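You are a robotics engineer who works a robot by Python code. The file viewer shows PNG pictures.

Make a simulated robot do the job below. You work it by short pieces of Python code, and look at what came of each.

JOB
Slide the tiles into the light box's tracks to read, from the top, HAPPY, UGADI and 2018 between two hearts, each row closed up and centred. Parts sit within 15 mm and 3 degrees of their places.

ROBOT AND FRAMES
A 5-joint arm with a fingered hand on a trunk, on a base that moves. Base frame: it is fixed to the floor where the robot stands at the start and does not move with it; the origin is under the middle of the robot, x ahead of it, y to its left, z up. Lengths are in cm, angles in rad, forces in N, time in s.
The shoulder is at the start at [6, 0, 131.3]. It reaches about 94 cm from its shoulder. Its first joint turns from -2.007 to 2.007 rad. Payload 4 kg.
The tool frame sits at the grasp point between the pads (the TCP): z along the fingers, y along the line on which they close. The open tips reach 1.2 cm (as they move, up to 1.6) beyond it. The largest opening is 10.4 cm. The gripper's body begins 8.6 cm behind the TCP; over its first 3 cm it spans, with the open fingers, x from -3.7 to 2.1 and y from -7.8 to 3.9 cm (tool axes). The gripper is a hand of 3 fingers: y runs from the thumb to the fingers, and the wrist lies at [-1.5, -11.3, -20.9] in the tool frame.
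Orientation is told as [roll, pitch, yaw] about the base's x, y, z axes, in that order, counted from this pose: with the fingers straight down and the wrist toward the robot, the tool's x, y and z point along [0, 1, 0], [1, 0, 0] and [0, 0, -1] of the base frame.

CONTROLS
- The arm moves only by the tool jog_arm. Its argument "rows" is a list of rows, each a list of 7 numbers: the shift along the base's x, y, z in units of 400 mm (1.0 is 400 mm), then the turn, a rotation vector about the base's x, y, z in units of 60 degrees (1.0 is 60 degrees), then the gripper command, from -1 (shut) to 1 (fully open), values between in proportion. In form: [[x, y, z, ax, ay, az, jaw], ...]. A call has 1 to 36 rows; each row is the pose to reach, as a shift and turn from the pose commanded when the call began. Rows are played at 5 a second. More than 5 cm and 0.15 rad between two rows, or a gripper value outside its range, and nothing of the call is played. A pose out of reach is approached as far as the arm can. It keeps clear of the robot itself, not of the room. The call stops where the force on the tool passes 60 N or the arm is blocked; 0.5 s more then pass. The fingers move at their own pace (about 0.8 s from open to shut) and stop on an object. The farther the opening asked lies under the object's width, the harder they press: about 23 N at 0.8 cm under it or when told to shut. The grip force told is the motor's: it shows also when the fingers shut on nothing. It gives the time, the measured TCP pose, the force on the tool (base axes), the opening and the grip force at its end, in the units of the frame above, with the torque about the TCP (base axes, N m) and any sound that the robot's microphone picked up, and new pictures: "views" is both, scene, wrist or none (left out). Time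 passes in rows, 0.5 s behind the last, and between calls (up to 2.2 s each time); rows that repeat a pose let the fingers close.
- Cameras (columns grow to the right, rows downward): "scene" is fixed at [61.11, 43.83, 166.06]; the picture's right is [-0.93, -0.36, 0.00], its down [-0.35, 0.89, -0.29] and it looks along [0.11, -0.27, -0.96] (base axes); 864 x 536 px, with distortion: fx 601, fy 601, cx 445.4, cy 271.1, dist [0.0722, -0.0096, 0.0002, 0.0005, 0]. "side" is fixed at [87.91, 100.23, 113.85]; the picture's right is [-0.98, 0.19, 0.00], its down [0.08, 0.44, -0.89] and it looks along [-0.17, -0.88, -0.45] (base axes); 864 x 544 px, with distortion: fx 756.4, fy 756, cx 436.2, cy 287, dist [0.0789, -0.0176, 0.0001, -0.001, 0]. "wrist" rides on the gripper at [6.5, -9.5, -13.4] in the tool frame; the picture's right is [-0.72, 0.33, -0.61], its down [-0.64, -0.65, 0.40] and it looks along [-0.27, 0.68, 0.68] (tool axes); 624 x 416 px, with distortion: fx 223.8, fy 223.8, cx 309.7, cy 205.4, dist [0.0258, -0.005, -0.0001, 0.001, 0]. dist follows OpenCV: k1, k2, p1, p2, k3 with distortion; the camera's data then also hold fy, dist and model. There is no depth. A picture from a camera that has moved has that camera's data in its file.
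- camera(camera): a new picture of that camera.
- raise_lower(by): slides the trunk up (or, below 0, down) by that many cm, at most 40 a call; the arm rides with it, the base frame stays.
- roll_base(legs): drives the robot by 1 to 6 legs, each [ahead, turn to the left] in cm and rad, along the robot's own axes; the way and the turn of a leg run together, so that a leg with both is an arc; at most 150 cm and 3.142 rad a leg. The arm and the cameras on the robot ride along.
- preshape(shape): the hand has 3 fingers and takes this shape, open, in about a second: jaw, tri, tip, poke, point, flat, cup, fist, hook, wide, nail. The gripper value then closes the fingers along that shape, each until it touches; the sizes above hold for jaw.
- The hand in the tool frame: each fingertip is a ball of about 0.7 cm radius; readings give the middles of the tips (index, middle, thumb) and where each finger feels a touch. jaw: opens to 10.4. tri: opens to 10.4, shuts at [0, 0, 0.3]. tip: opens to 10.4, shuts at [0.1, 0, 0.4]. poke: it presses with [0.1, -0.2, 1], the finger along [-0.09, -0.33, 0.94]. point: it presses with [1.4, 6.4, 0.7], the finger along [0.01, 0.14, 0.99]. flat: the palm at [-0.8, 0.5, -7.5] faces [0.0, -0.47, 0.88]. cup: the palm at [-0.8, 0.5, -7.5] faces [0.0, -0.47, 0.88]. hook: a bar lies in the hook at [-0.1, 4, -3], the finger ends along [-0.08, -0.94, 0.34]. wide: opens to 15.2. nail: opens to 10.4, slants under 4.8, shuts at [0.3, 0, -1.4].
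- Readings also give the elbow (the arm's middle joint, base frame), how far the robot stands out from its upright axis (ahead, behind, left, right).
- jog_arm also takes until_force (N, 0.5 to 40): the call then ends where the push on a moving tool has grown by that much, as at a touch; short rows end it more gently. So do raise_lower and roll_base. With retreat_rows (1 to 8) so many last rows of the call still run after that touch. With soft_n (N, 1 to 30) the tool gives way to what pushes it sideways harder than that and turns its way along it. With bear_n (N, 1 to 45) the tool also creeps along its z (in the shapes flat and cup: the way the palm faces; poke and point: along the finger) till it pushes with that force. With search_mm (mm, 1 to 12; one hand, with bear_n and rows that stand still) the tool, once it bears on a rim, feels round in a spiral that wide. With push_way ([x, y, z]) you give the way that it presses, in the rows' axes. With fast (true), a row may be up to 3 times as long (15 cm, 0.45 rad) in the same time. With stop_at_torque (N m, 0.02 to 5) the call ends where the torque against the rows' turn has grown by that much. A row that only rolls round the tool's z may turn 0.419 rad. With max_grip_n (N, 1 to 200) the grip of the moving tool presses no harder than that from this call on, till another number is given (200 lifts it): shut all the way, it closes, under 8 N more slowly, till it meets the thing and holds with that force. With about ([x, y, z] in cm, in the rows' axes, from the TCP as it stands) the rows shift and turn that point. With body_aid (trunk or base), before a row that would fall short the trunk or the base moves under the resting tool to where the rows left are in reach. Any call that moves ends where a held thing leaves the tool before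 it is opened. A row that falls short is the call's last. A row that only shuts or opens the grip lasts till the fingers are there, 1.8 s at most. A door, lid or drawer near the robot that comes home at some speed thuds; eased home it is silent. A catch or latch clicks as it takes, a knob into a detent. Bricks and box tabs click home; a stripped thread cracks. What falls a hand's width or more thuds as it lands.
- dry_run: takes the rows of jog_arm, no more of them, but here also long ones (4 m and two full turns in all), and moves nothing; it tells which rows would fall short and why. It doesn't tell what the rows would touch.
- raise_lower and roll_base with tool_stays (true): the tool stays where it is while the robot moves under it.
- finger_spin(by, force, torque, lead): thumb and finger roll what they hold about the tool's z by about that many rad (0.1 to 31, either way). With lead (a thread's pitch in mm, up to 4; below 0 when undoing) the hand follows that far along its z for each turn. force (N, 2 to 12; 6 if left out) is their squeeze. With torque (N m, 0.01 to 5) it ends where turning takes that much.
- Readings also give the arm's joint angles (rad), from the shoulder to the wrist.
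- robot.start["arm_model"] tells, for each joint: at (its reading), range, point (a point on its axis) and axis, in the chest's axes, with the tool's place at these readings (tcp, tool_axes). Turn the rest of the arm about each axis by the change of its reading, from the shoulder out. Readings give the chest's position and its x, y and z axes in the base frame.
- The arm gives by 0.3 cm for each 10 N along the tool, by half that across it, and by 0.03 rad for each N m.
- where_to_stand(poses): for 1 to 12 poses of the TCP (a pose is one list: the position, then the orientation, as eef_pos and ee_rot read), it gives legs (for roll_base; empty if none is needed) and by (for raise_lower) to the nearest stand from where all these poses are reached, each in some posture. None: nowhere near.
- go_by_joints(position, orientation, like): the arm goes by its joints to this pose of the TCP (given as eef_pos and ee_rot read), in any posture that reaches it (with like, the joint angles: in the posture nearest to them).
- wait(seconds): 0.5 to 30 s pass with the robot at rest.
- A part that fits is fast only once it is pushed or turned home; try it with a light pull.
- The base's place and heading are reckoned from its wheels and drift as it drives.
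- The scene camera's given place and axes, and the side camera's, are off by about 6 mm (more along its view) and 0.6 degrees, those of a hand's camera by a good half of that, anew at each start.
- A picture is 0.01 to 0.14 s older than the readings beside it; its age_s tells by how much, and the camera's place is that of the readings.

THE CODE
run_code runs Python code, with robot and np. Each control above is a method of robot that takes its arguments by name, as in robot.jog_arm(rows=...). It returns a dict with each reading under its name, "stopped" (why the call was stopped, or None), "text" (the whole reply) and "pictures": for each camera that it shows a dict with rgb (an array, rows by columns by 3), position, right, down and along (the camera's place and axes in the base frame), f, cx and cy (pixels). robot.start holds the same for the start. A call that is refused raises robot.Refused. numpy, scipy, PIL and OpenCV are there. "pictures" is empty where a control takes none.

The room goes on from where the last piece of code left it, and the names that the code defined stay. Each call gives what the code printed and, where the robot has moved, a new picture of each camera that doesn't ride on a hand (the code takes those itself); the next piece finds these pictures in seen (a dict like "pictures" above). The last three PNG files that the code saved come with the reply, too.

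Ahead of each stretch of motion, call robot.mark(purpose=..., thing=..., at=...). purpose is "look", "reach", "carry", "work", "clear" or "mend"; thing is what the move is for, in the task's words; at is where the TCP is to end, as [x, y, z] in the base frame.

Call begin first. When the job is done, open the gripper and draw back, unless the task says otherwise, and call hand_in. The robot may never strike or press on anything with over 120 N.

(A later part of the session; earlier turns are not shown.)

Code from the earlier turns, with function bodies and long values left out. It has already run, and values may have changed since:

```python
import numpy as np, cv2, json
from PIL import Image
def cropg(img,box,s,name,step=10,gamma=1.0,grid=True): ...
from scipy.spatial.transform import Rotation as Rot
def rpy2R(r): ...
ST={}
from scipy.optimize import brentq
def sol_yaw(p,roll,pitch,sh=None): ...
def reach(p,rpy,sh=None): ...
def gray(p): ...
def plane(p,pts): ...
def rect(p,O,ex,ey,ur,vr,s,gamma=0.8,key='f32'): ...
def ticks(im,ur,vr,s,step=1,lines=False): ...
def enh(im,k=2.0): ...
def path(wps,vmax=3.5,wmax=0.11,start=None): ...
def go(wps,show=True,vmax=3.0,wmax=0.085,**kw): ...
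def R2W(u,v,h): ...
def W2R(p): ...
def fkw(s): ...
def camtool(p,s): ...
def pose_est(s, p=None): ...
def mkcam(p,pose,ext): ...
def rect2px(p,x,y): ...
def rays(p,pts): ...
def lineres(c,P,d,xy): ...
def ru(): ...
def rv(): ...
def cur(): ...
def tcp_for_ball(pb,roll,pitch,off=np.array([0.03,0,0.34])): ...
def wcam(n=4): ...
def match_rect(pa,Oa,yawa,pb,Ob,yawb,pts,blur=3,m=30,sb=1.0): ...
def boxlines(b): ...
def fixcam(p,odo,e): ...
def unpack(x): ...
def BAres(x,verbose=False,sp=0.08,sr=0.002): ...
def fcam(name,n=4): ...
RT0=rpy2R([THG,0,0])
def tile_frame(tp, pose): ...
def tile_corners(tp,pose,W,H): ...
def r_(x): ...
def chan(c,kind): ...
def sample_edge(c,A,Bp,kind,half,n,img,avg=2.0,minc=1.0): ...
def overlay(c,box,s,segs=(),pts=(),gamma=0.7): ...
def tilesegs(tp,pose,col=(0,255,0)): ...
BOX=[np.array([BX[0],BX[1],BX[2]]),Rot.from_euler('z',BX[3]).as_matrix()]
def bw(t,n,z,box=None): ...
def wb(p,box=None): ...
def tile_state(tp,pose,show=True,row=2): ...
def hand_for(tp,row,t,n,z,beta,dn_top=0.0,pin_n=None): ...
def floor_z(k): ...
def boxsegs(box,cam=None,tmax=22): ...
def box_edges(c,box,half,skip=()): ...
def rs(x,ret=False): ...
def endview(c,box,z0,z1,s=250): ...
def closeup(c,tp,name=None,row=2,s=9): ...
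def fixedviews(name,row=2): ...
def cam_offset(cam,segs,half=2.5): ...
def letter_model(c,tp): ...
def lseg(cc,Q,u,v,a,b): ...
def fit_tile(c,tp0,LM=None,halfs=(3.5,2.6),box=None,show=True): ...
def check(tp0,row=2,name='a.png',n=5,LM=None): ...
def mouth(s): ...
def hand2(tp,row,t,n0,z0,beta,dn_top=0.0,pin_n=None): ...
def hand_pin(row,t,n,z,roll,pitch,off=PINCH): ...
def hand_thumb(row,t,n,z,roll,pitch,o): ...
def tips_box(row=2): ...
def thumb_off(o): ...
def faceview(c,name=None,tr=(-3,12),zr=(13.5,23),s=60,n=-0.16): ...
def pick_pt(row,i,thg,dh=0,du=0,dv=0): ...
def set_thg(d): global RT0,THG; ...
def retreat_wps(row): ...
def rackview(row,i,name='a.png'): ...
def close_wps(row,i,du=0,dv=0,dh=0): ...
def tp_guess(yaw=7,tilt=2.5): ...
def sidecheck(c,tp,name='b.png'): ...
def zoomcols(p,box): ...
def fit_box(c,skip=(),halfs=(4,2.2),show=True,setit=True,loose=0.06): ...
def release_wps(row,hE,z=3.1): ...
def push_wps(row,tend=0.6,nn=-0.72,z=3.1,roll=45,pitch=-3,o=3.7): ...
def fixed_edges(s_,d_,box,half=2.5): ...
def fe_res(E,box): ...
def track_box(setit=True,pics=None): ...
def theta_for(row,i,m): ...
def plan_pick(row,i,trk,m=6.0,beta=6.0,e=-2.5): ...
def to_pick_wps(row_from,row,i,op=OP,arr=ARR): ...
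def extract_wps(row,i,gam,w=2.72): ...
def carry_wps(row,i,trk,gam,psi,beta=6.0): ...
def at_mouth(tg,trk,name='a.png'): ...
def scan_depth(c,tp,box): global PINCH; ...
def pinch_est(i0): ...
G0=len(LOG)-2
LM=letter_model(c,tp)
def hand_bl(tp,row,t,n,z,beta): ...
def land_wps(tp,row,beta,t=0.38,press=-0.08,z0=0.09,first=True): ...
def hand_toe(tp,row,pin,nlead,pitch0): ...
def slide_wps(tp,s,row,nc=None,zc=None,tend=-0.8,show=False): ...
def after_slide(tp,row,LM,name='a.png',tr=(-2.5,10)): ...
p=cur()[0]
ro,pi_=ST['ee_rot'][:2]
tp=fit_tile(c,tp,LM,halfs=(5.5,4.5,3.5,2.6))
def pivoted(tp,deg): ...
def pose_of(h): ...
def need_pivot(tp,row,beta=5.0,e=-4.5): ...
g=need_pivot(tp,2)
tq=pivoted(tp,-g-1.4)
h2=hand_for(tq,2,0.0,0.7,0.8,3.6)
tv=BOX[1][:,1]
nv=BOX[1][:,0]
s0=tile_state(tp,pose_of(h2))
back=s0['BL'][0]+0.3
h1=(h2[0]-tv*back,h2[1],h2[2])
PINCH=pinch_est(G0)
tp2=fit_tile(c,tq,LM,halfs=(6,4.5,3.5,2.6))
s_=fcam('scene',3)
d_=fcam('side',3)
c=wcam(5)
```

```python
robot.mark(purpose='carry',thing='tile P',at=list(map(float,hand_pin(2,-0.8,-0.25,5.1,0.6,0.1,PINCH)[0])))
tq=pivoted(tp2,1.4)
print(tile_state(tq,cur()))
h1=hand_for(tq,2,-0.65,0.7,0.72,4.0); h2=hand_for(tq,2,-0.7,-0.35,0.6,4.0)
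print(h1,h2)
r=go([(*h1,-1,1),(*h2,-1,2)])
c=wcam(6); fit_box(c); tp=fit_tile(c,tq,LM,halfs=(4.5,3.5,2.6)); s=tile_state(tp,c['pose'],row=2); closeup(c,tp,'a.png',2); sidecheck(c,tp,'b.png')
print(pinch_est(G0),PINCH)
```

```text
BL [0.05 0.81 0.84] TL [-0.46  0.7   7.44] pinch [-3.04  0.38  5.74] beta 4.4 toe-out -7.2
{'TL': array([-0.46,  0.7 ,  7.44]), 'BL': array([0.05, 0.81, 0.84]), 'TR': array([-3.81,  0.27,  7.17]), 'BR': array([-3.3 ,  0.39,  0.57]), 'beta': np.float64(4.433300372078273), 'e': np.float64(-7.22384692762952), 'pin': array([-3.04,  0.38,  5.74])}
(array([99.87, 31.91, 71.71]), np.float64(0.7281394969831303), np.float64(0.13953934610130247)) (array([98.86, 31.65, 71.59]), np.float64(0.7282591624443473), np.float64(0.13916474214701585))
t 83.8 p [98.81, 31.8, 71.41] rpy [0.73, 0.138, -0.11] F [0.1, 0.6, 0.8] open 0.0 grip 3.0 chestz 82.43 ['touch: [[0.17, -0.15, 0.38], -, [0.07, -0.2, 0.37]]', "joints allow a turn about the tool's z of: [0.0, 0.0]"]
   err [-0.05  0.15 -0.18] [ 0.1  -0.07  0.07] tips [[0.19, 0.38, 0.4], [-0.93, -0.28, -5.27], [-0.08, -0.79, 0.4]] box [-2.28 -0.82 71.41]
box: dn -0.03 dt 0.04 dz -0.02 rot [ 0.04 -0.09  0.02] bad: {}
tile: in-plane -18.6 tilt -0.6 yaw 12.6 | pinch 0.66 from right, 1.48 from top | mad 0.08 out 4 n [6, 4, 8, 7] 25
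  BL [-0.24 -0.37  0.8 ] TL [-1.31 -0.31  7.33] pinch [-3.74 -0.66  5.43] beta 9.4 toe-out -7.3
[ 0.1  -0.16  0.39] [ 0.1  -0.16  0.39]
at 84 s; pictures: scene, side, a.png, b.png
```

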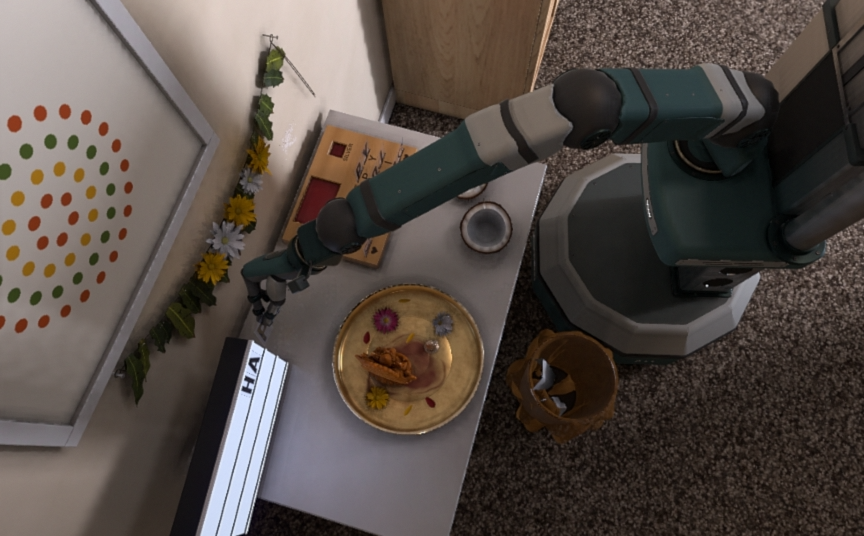

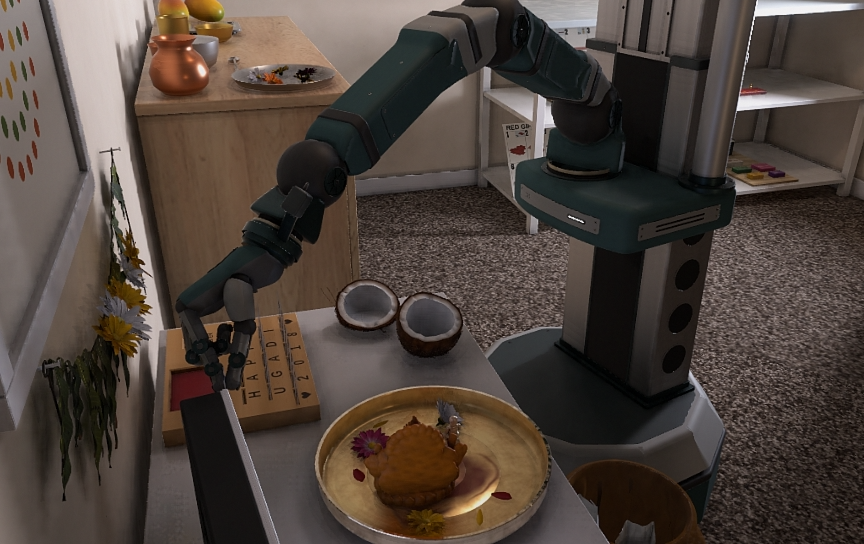

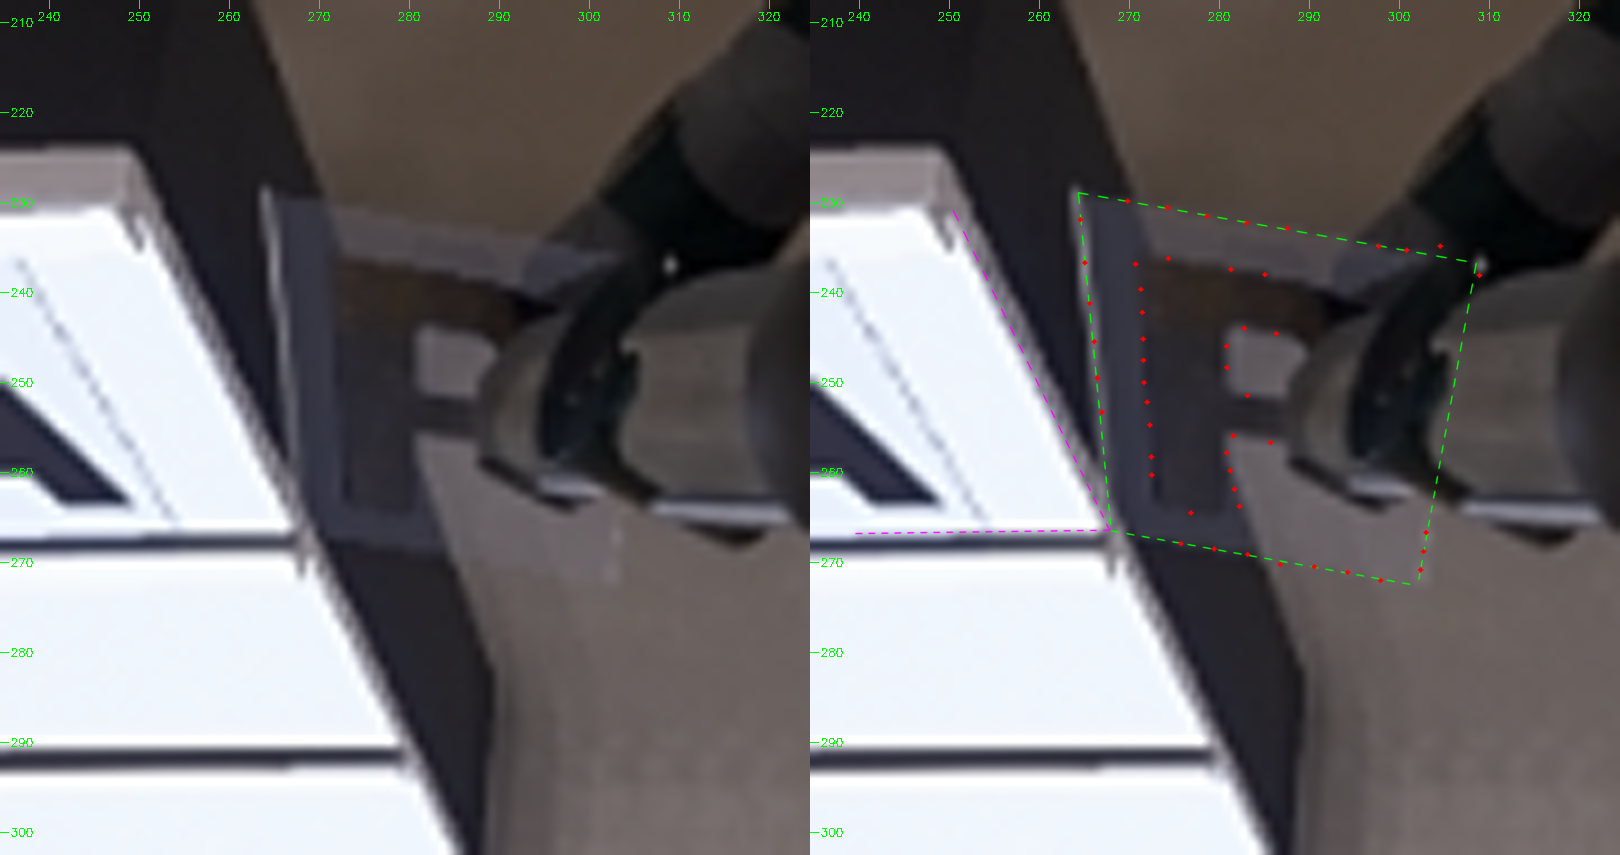

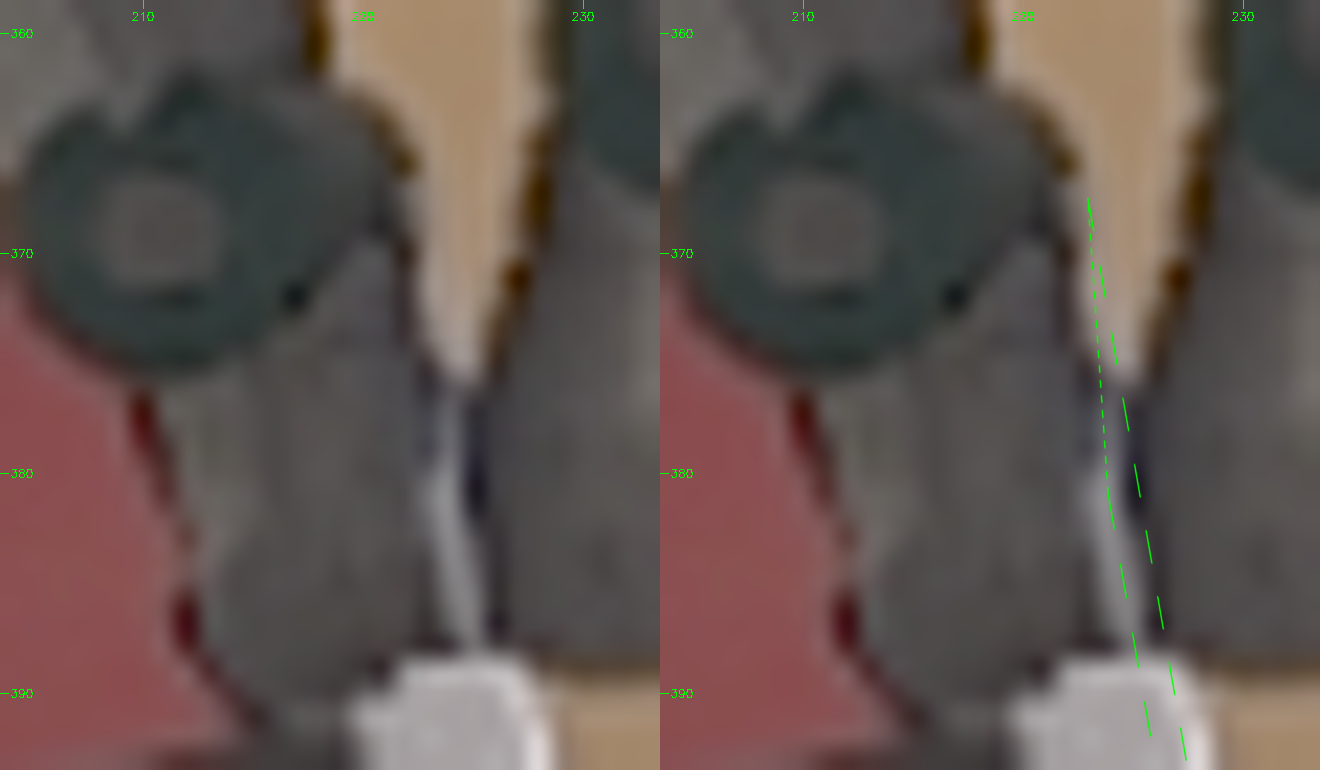

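```python
W=land_wps(tp,2,5.0,t=0.38,press=-0.08,z0=0.09)
for w in W: 
    s=tile_state(tp,pose_of(w),True,2); print(np.degrees(w[1:3]))
W[0]=(*W[0][:4],2)
r=go(W,until_force=4)
c,tp1,s=check(tp,2,'a.png',LM=LM); print(mouth(s)); sidecheck(c,tp1,'b.png')
```

```text
BL [-0.25 -0.39  0.5 ] TL [-0.83 -0.4   7.09] pinch [-3.41 -0.53  5.38] beta 5.0 toe-out -2.8
[37.92  5.64]
  BL [ 0.33 -0.32  0.53] TL [-0.25 -0.32  7.12] pinch [-2.83 -0.44  5.41] beta 5.0 toe-out -2.5
[37.92  5.64]
  BL [ 0.38 -0.06  0.51] TL [-0.2  -0.07  7.11] pinch [-2.78 -0.19  5.4 ] beta 5.0 toe-out -2.5
[37.92  5.64]
  BL [ 0.38 -0.06  0.49] TL [-0.2  -0.07  7.09] pinch [-2.78 -0.19  5.38] beta 5.0 toe-out -2.5
[37.92  5.64]
  BL [ 0.43 -0.06  0.13] TL [-0.15 -0.07  6.72] pinch [-2.73 -0.18  5.01] beta 5.0 toe-out -2.5
[37.92  5.64]
t 85.5 p [99.23, 32.72, 71.12] rpy [0.66, 0.098, -0.038] F [0.5, -0.6, -1.3] open 0.0 grip 2.8 chestz 82.43 ['touch: [[-0.01, -0.13, 0.39], -, [0.02, -0.25, 0.45]]', "joints allow a turn about the tool's z of: [0.0, 0.0]"]
   err [ 0.15 -0.2   0.09] [-0.11 -0.03  0.01] tips [[0.19, 0.38, 0.4], [-0.93, -0.28, -5.27], [-0.08, -0.79, 0.4]] box [-1.47 -0.21 71.12]
box: dn -0.04 dt 0.01 dz -0.03 rot [-0.01 -0.02  0.04] bad: {}
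tile: in-plane -18.0 tilt 0.0 yaw 13.7 | pinch 0.67 from right, 1.49 from top | mad 0.08 out 3 n [0, 5, 8, 7] 24
  BL [ 0.31 -0.07  0.21] TL [-0.34 -0.05  6.8 ] pinch [-2.89 -0.11  5.05] beta 5.6 toe-out -1.3
(array([ 0.  , -0.08,  0.18]), array([ 0.  , -0.04,  6.84]))
at 86 s; pictures: scene, side, a.png, b.png
```

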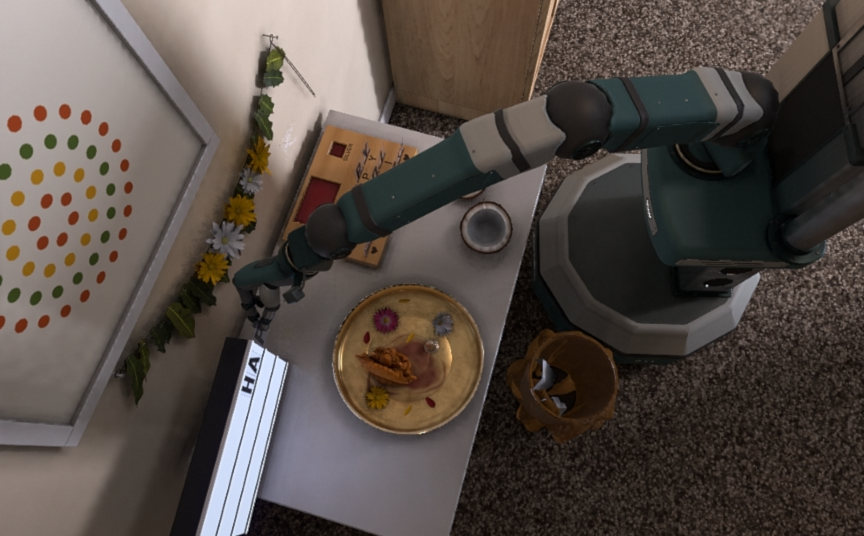

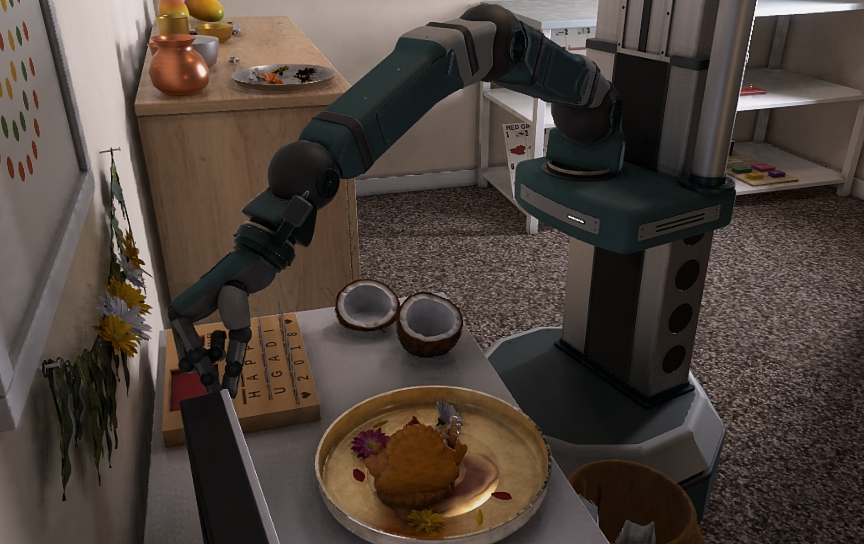

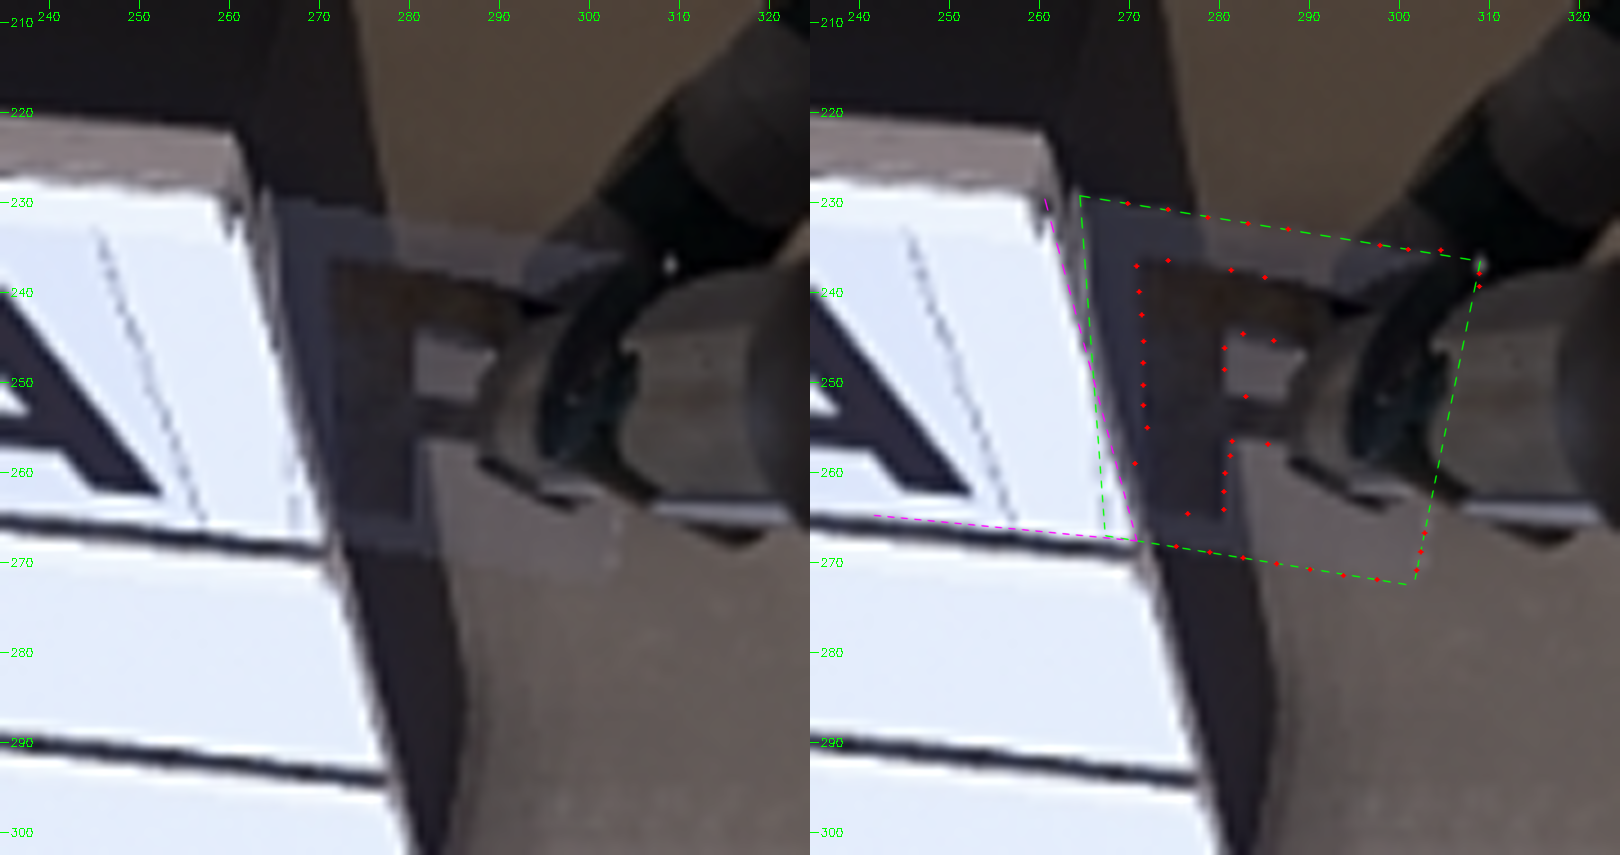

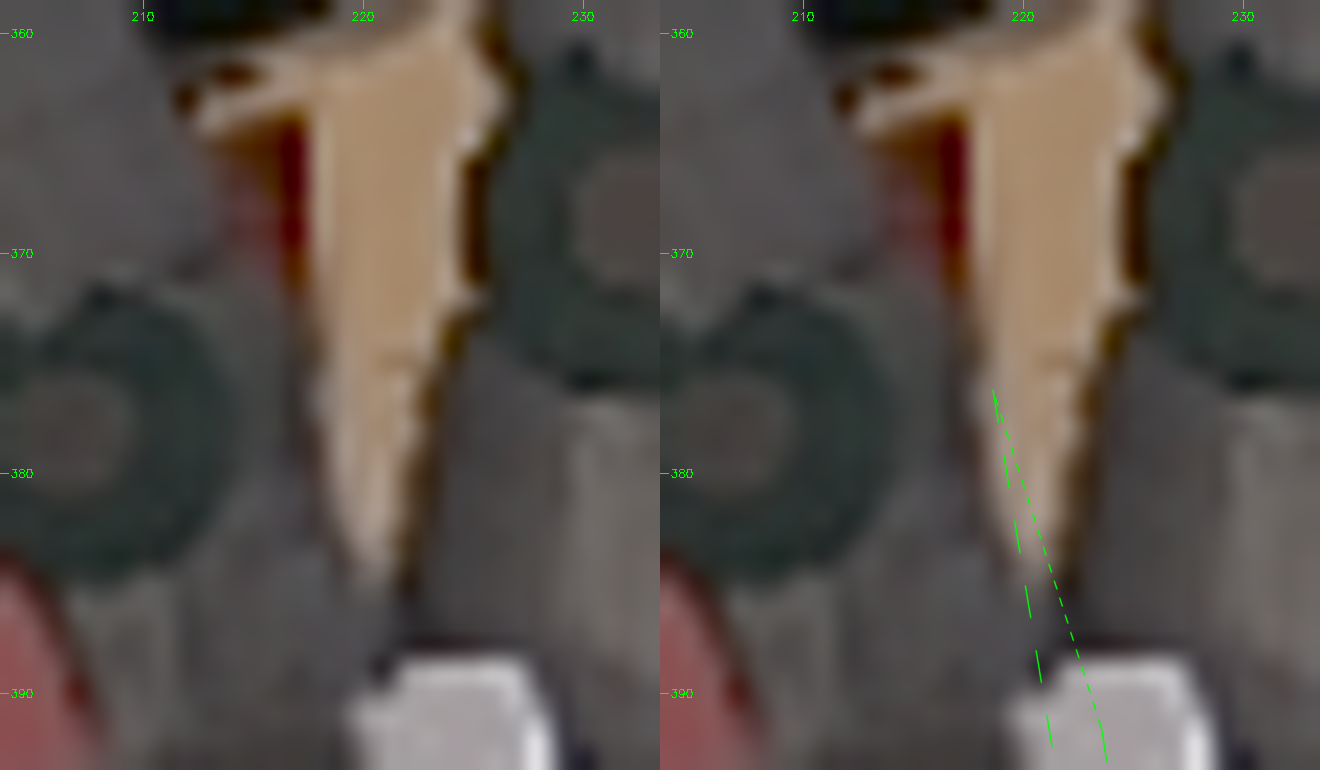

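```python
tm=(tp+tp1)/2
W=[(*hand2(tm,2,0.33,-0.15,0.04,4.0,0.02),-1,2),(*hand2(tm,2,0.8,-0.15,0.04,4.0,0.02),-1,2)]
for w in W: 
    s=tile_state(tm,pose_of(w),True,2); print(np.degrees(w[1:3]))
r=go(W,until_force=4)
c,tp2,s=check(tp1,2,'a.png',LM=LM); print(mouth(s)); faceview(c,'b.png',tr=(-4,6),zr=(13.9,22.6),s=90,n=-0.12)
```

```text
BL [ 0.33 -0.15  0.06] TL [-0.13 -0.13  6.67] pinch [-2.74 -0.17  5.  ] beta 4.0 toe-out -0.8
[36.57  5.35]
  BL [ 0.8  -0.14  0.1 ] TL [ 0.34 -0.13  6.7 ] pinch [-2.27 -0.15  5.03] beta 4.0 toe-out -0.5
[36.57  5.35]
t 86.9 p [99.01, 33.43, 70.99] rpy [0.643, 0.093, -0.016] F [-0.4, -0.3, 2.8] open 0.0 grip 3.0 chestz 82.43 ['touch: [[0.09, -0.13, 0.41], -, [0.05, -0.23, 0.42]]', "joints allow a turn about the tool's z of: [0.0, 0.0]"]
   err [-0.02  0.07 -0.06] [ 0.27 -0.02 -0.01] tips [[0.19, 0.38, 0.4], [-0.93, -0.28, -5.27], [-0.08, -0.79, 0.4]] box [-0.73 -0.27 70.99]
box: dn 0.02 dt 0.07 dz 0.02 rot [ 0.07 -0.06 -0.03] bad: {'face2': 1.04}
tile: in-plane -18.3 tilt -0.9 yaw 12.9 | pinch 0.71 from right, 1.50 from top | mad 0.11 out 2 n [0, 5, 7, 5] 14
  BL [ 0.78 -0.11  0.05] TL [ 0.31 -0.17  6.66] pinch [-2.26 -0.2   4.96] beta 4.2 toe-out -0.9
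(array([ 0.  , -0.13, -0.  ]), array([ 0.  , -0.18,  6.63]))
at 87 s; pictures: scene, side, a.png, b.png
```

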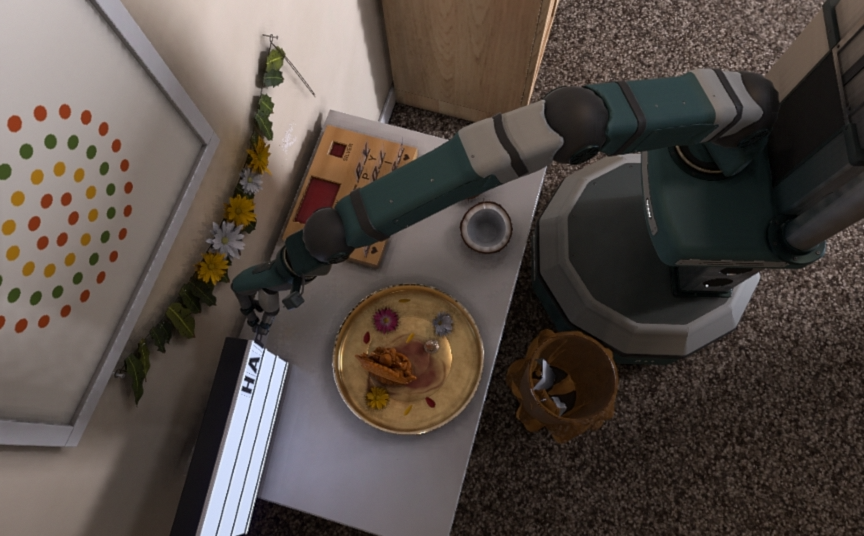

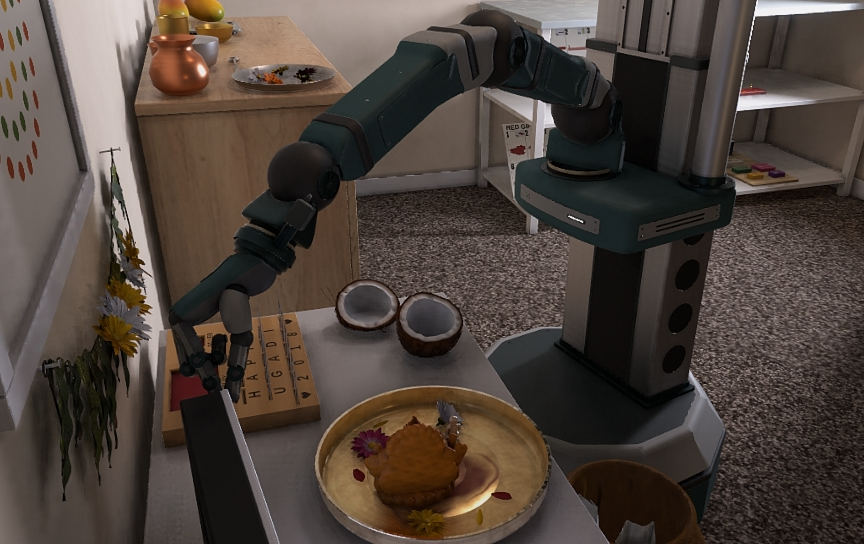

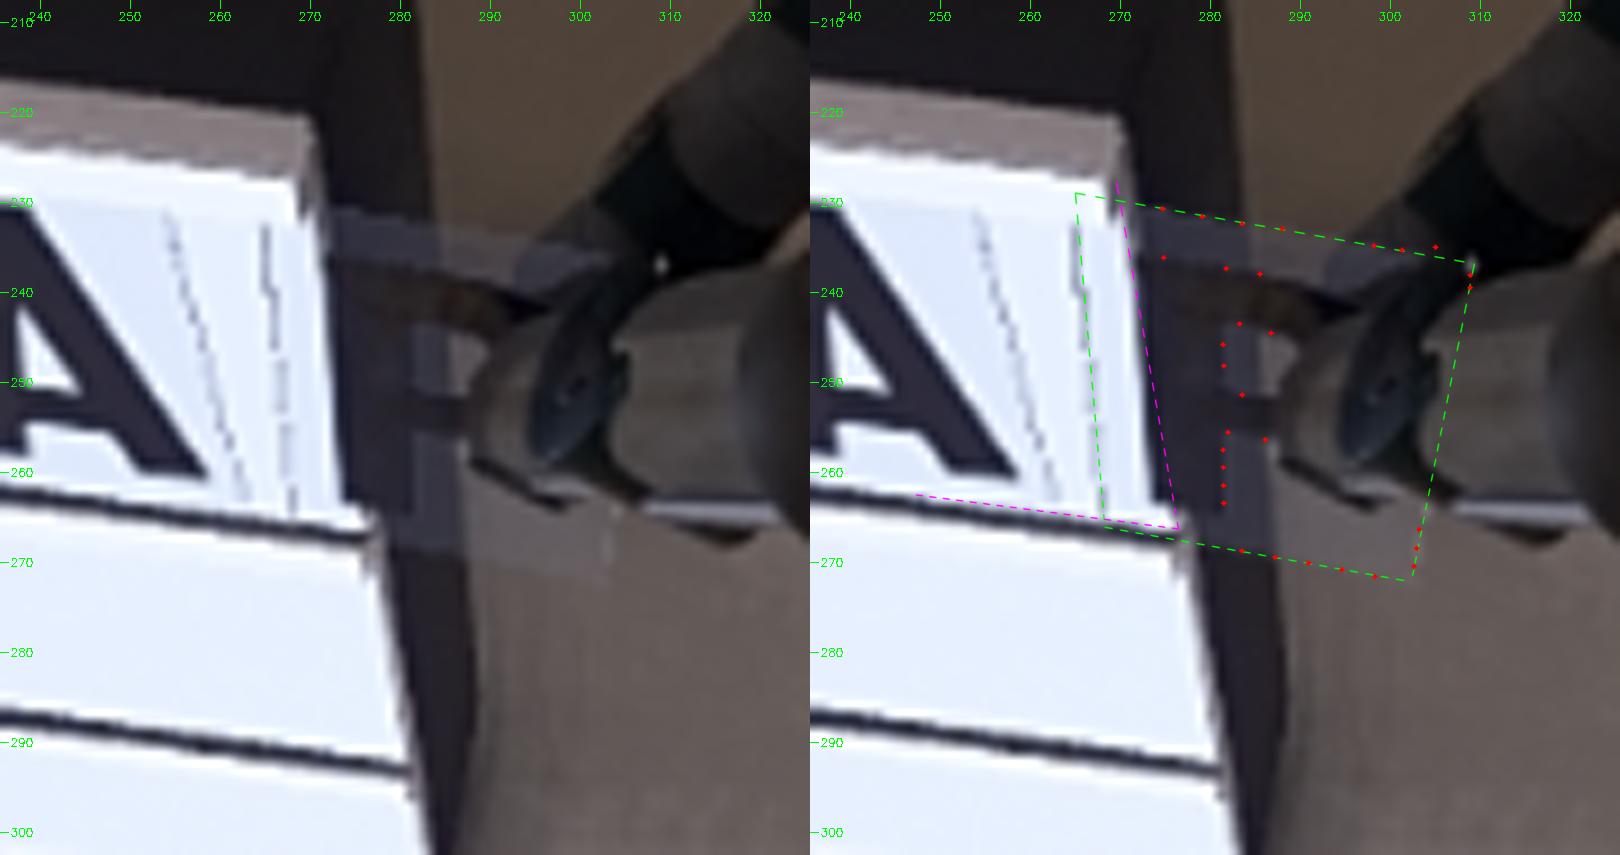

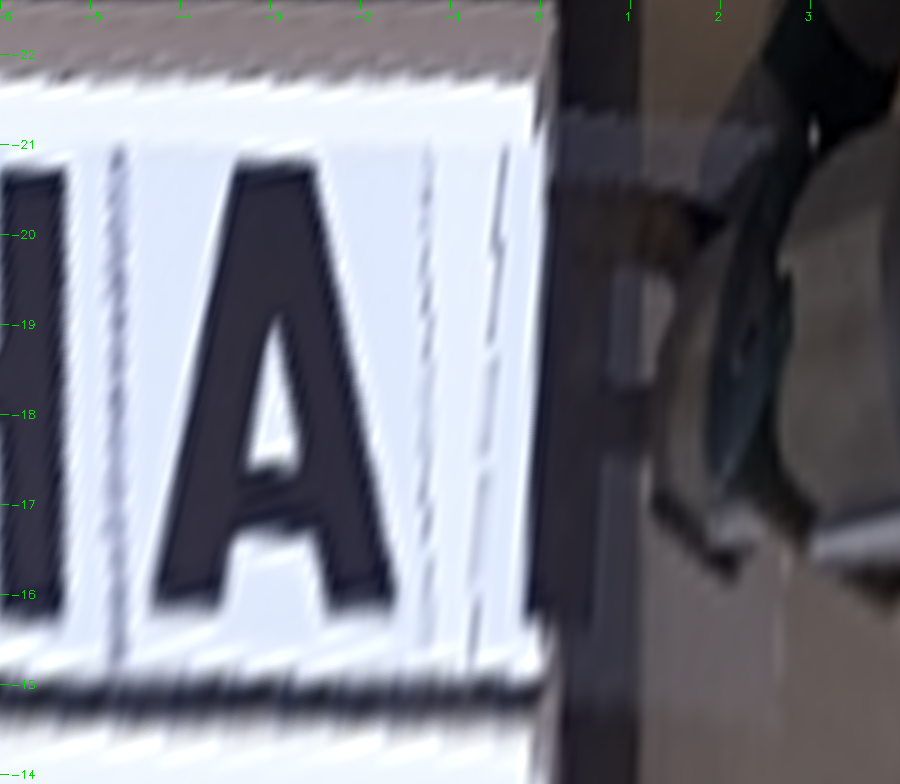

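```python
W=[(*hand_toe(tp2,2,(-1.85,-0.24,5.0),-0.13,0.09),-1,2),(*hand_toe(tp2,2,(-0.8,-0.26,5.1),-0.13,0.09),-1,3)]
for w in W: 
    s=tile_state(tp2,pose_of(w),True,2); print(np.degrees(w[1:3]))
r=go(W,until_force=4)
c,tp3,s=after_slide(tp2,2,LM,'a.png',tr=(-2.5,11)); track_box(False);
```

```text
BL [ 1.32 -0.13  0.17] TL [ 0.66 -0.13  6.76] pinch [-1.85 -0.24  5.  ] beta 5.7 toe-out -2.3
[38.18  6.22]
  BL [ 2.47 -0.13  0.34] TL [ 1.67 -0.13  6.91] pinch [-0.8  -0.26  5.1 ] beta 6.9 toe-out -2.8
[39.4   6.56]
t 88.5 p [98.61, 34.9, 71.12] rpy [0.681, 0.115, -0.039] F [0.0, -0.3, 0.2] open 0.0 grip 2.1 chestz 82.43 ['touch: [[0.17, -0.1, 0.4], -, [0.12, -0.24, 0.46]]', "joints allow a turn about the tool's z of: [0.0, 0.0]"]
   err [-0.05  0.08 -0.03] [-0.38  0.02  0.21] tips [[0.21, 0.3, 0.41], [-0.93, -0.28, -5.27], [-0.08, -0.79, 0.4]] box [ 0.79 -0.33 71.12]
box: dn -0.09 dt 0.08 dz 0.02 rot [ 0.04 -0.02  0.02] bad: {}
tile: in-plane -23.3 tilt -0.6 yaw 13.0 | pinch 0.64 from right, 1.62 from top | mad 0.07 out 2 n [0, 5, 3, 1] 25
  BL [ 2.16 -0.11  0.07] TL [ 1.96 -0.05  6.69] pinch [-0.73 -0.17  5.  ] beta 1.7 toe-out -2.3
(array([ 0.  , -0.2 ,  0.01]), array([ 0.  , -0.13,  6.64]))
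box moved: n -0.146 t 1.800 yaw -1.04 {}
at 89 s; pictures: scene, side, a.png
```

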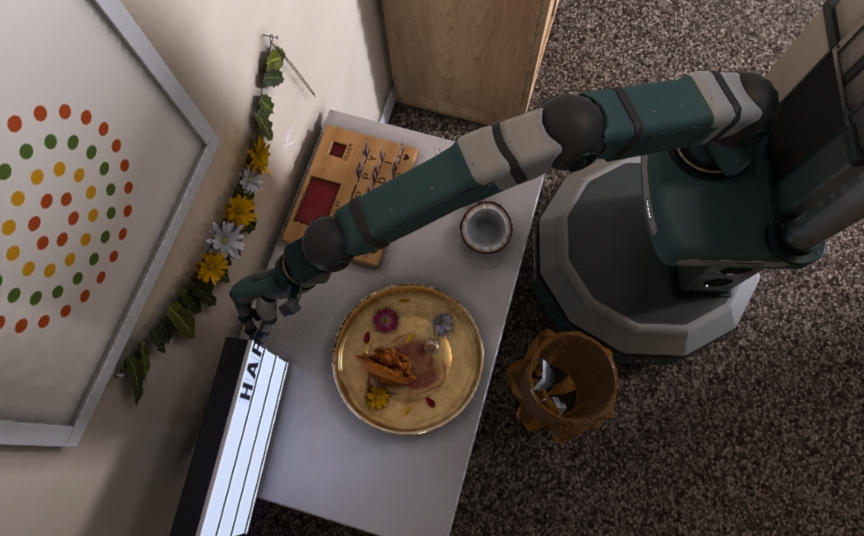

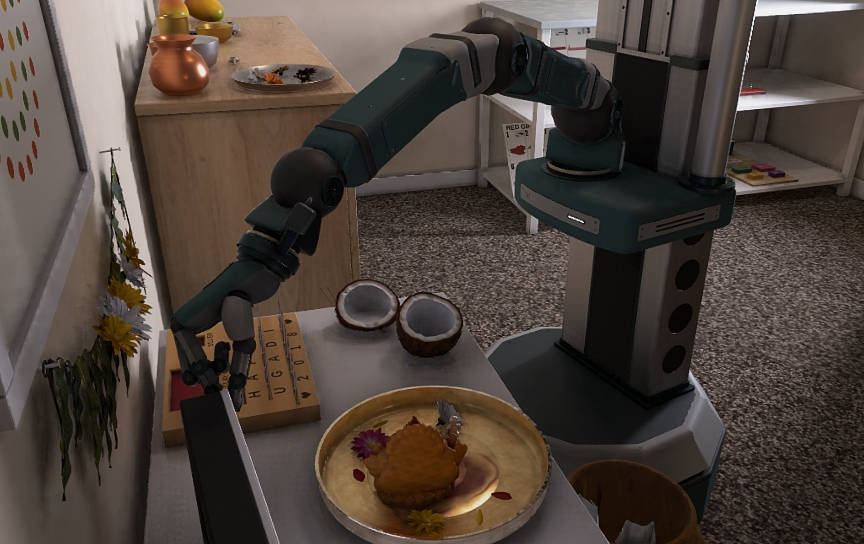

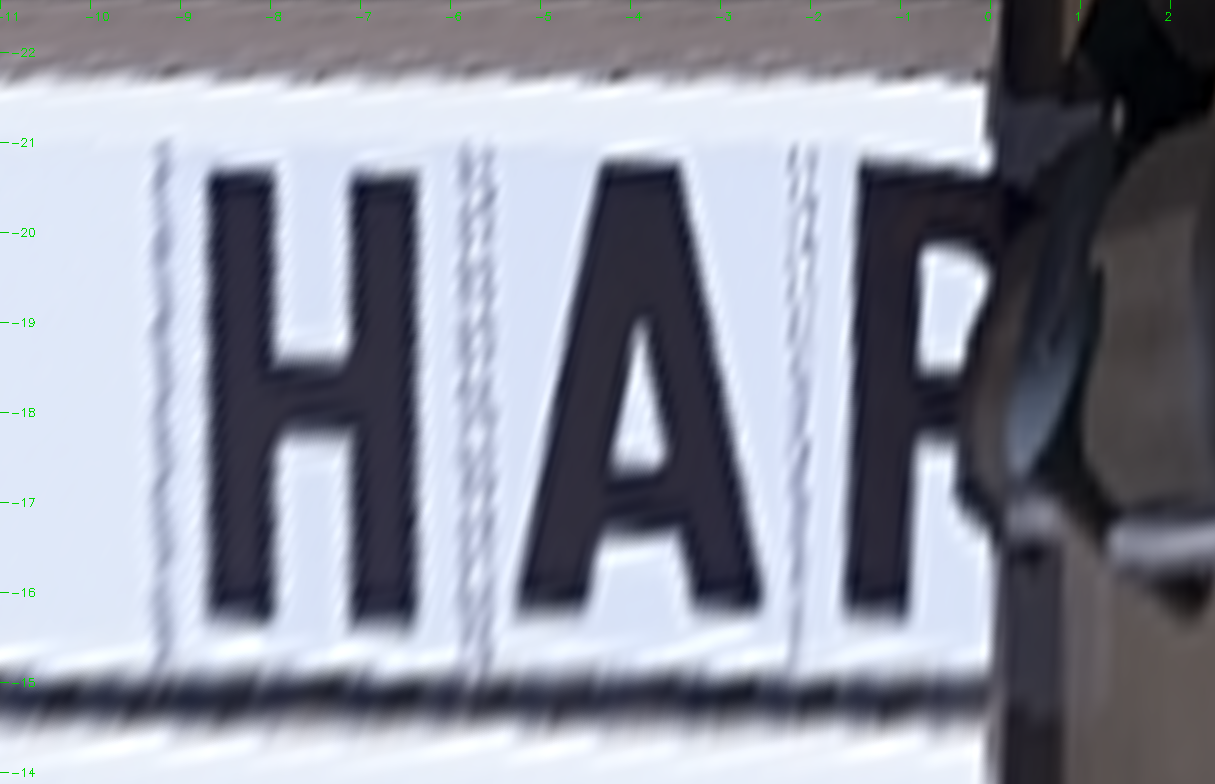

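```python
p,R=cur(); hE=(p,ST['ee_rot'][0],ST['ee_rot'][1])
robot.mark(purpose='work',thing='tile P',at=list(map(float,hand_thumb(2,0.6,-0.76,3.1,45,-3,3.7)[0])))
r=go(release_wps(2,hE))
c=wcam(4); fit_box(c); im1=faceview(c,None,tr=(-3.5,11),zr=(13.9,22.6),s=60,n=-0.12); print(tips_box(2))
Image.fromarray(im1).save('a.png')
```

```text
t 91.2 p [101.37, 33.14, 69.21] rpy [0.79, -0.057, -0.045] F [-0.7, 0.1, -0.1] open 3.56 grip 0.2 chestz 82.43 ["joints allow a turn about the tool's z of: [0.0, 0.0]"]
   err [ 0.04  0.01 -0.04] [ 0.26 -0.27 -0.09] tips [[0.05, 2.48, 0.37], [-0.91, -0.31, -4.67], [-0.01, -2.71, 0.3]] box [-1.53  1.97 69.21]
box: dn -0.08 dt 0.05 dz -0.03 rot [-0.06 -0.17  0.05] bad: {'top': -0.46}
[[-3.67  4.74  3.36]
 [-7.08  0.85  6.07]
 [-2.49 -0.3   3.09]]
at 91 s; pictures: scene, side, a.png
```

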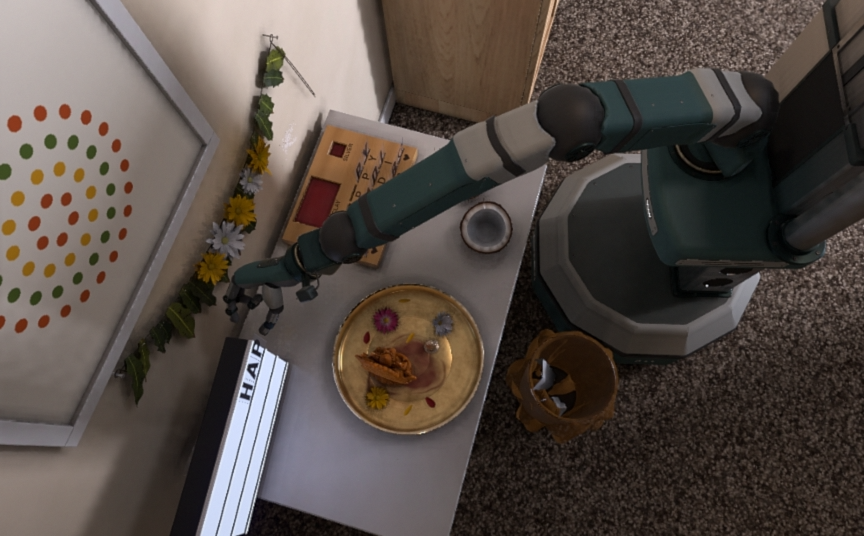

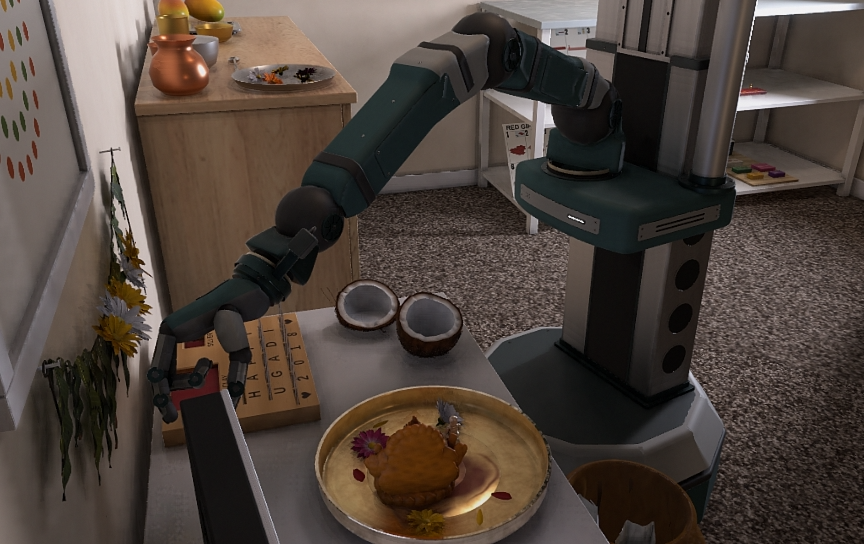

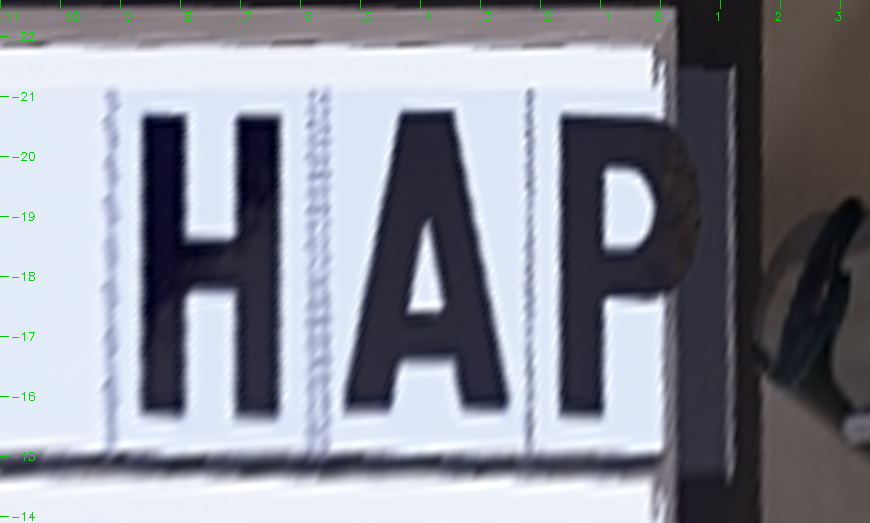

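```python
r=go(push_wps(2,nn=-0.76),until_force=5)
c=wcam(4); fit_box(c); faceview(c,'a.png',tr=(-3.5,14),zr=(13.9,22.6),s=60,n=-0.12); print(tips_box(2)); track_box(False);
```

```text
t 93.0 p [100.18, 35.94, 69.24] rpy [0.785, -0.05, -0.009] F [-0.1, 0.2, 0.6] open 3.54 grip 0.1 chestz 82.43 ["joints allow a turn about the tool's z of: [0.0, 0.0]"]
   err [-0.1  -0.21  0.04] [-0.02  0.14 -0.06] tips [[0.05, 2.48, 0.37], [-0.91, -0.31, -4.67], [-0.01, -2.71, 0.3]] box [ 1.46  1.43 69.24]
box: dn -0.08 dt 0.03 dz 0.00 rot [-0.02 -0.08  0.03] bad: {'top': -0.44}
[[-0.61  4.19  3.26]
 [-4.14  0.43  6.01]
 [ 0.4  -0.89  3.02]]
box moved: n -0.145 t 1.798 yaw -1.04 {}
at 93 s; pictures: scene, side, a.png
```

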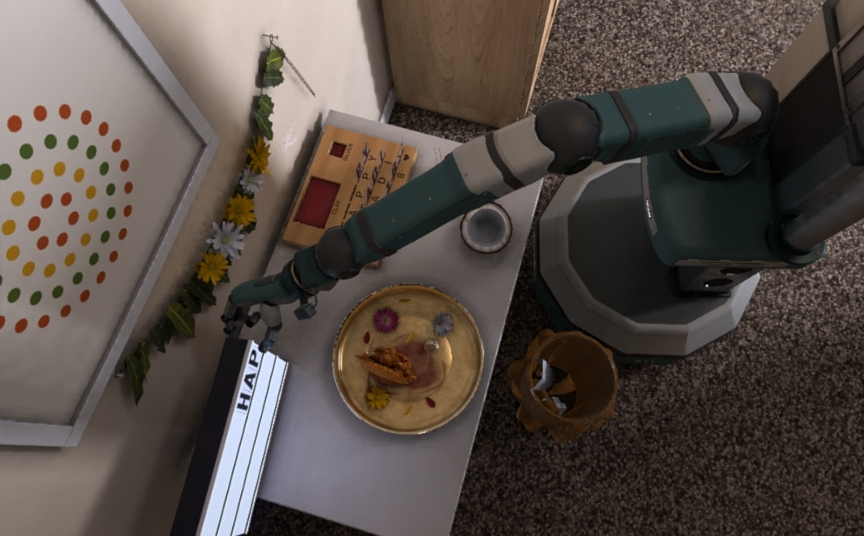

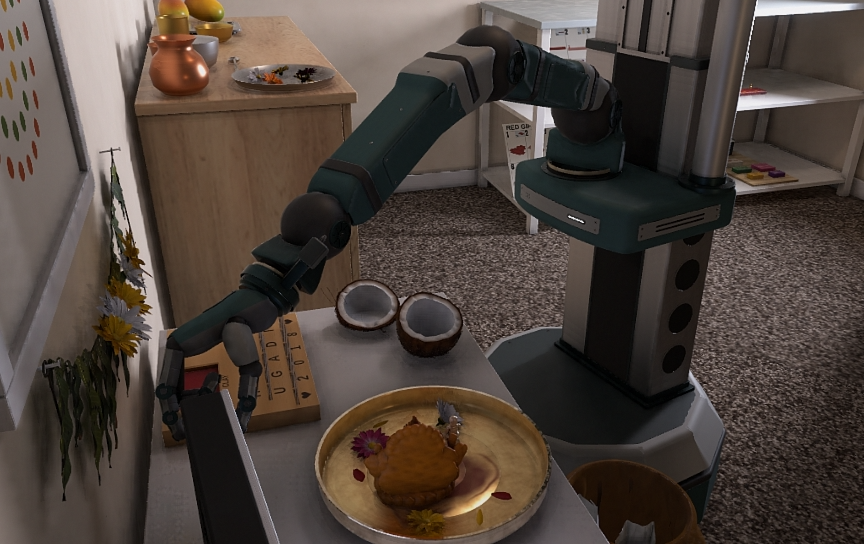

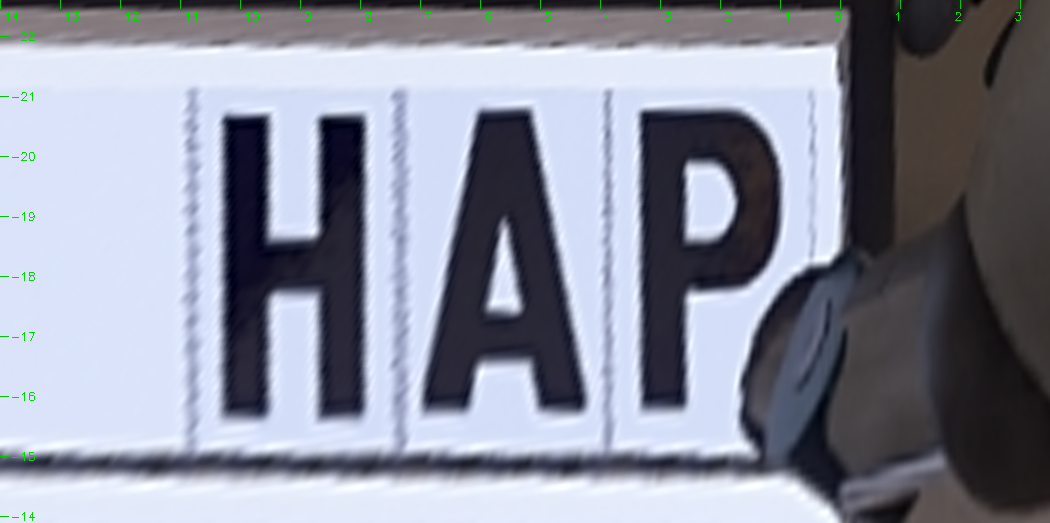

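```python
s_=fcam('scene',4); d_=fcam('side',4)
a=cropg(c['rgb'],(220,150,400,300),6,None,gamma=0.6); Image.fromarray(a).save('a.png')
b=cropg(s_['rgb'],(205,270,305,370),8,None,gamma=0.55); e=cropg(d_['rgb'],(140,310,280,450),6,None,gamma=0.55)
Image.fromarray(np.hstack([b,e[:800]])).save('b.png')
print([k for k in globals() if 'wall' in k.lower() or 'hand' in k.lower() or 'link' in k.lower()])
```

```text
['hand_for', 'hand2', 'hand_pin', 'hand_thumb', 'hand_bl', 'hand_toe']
at 93 s; pictures: a.png, b.png
```

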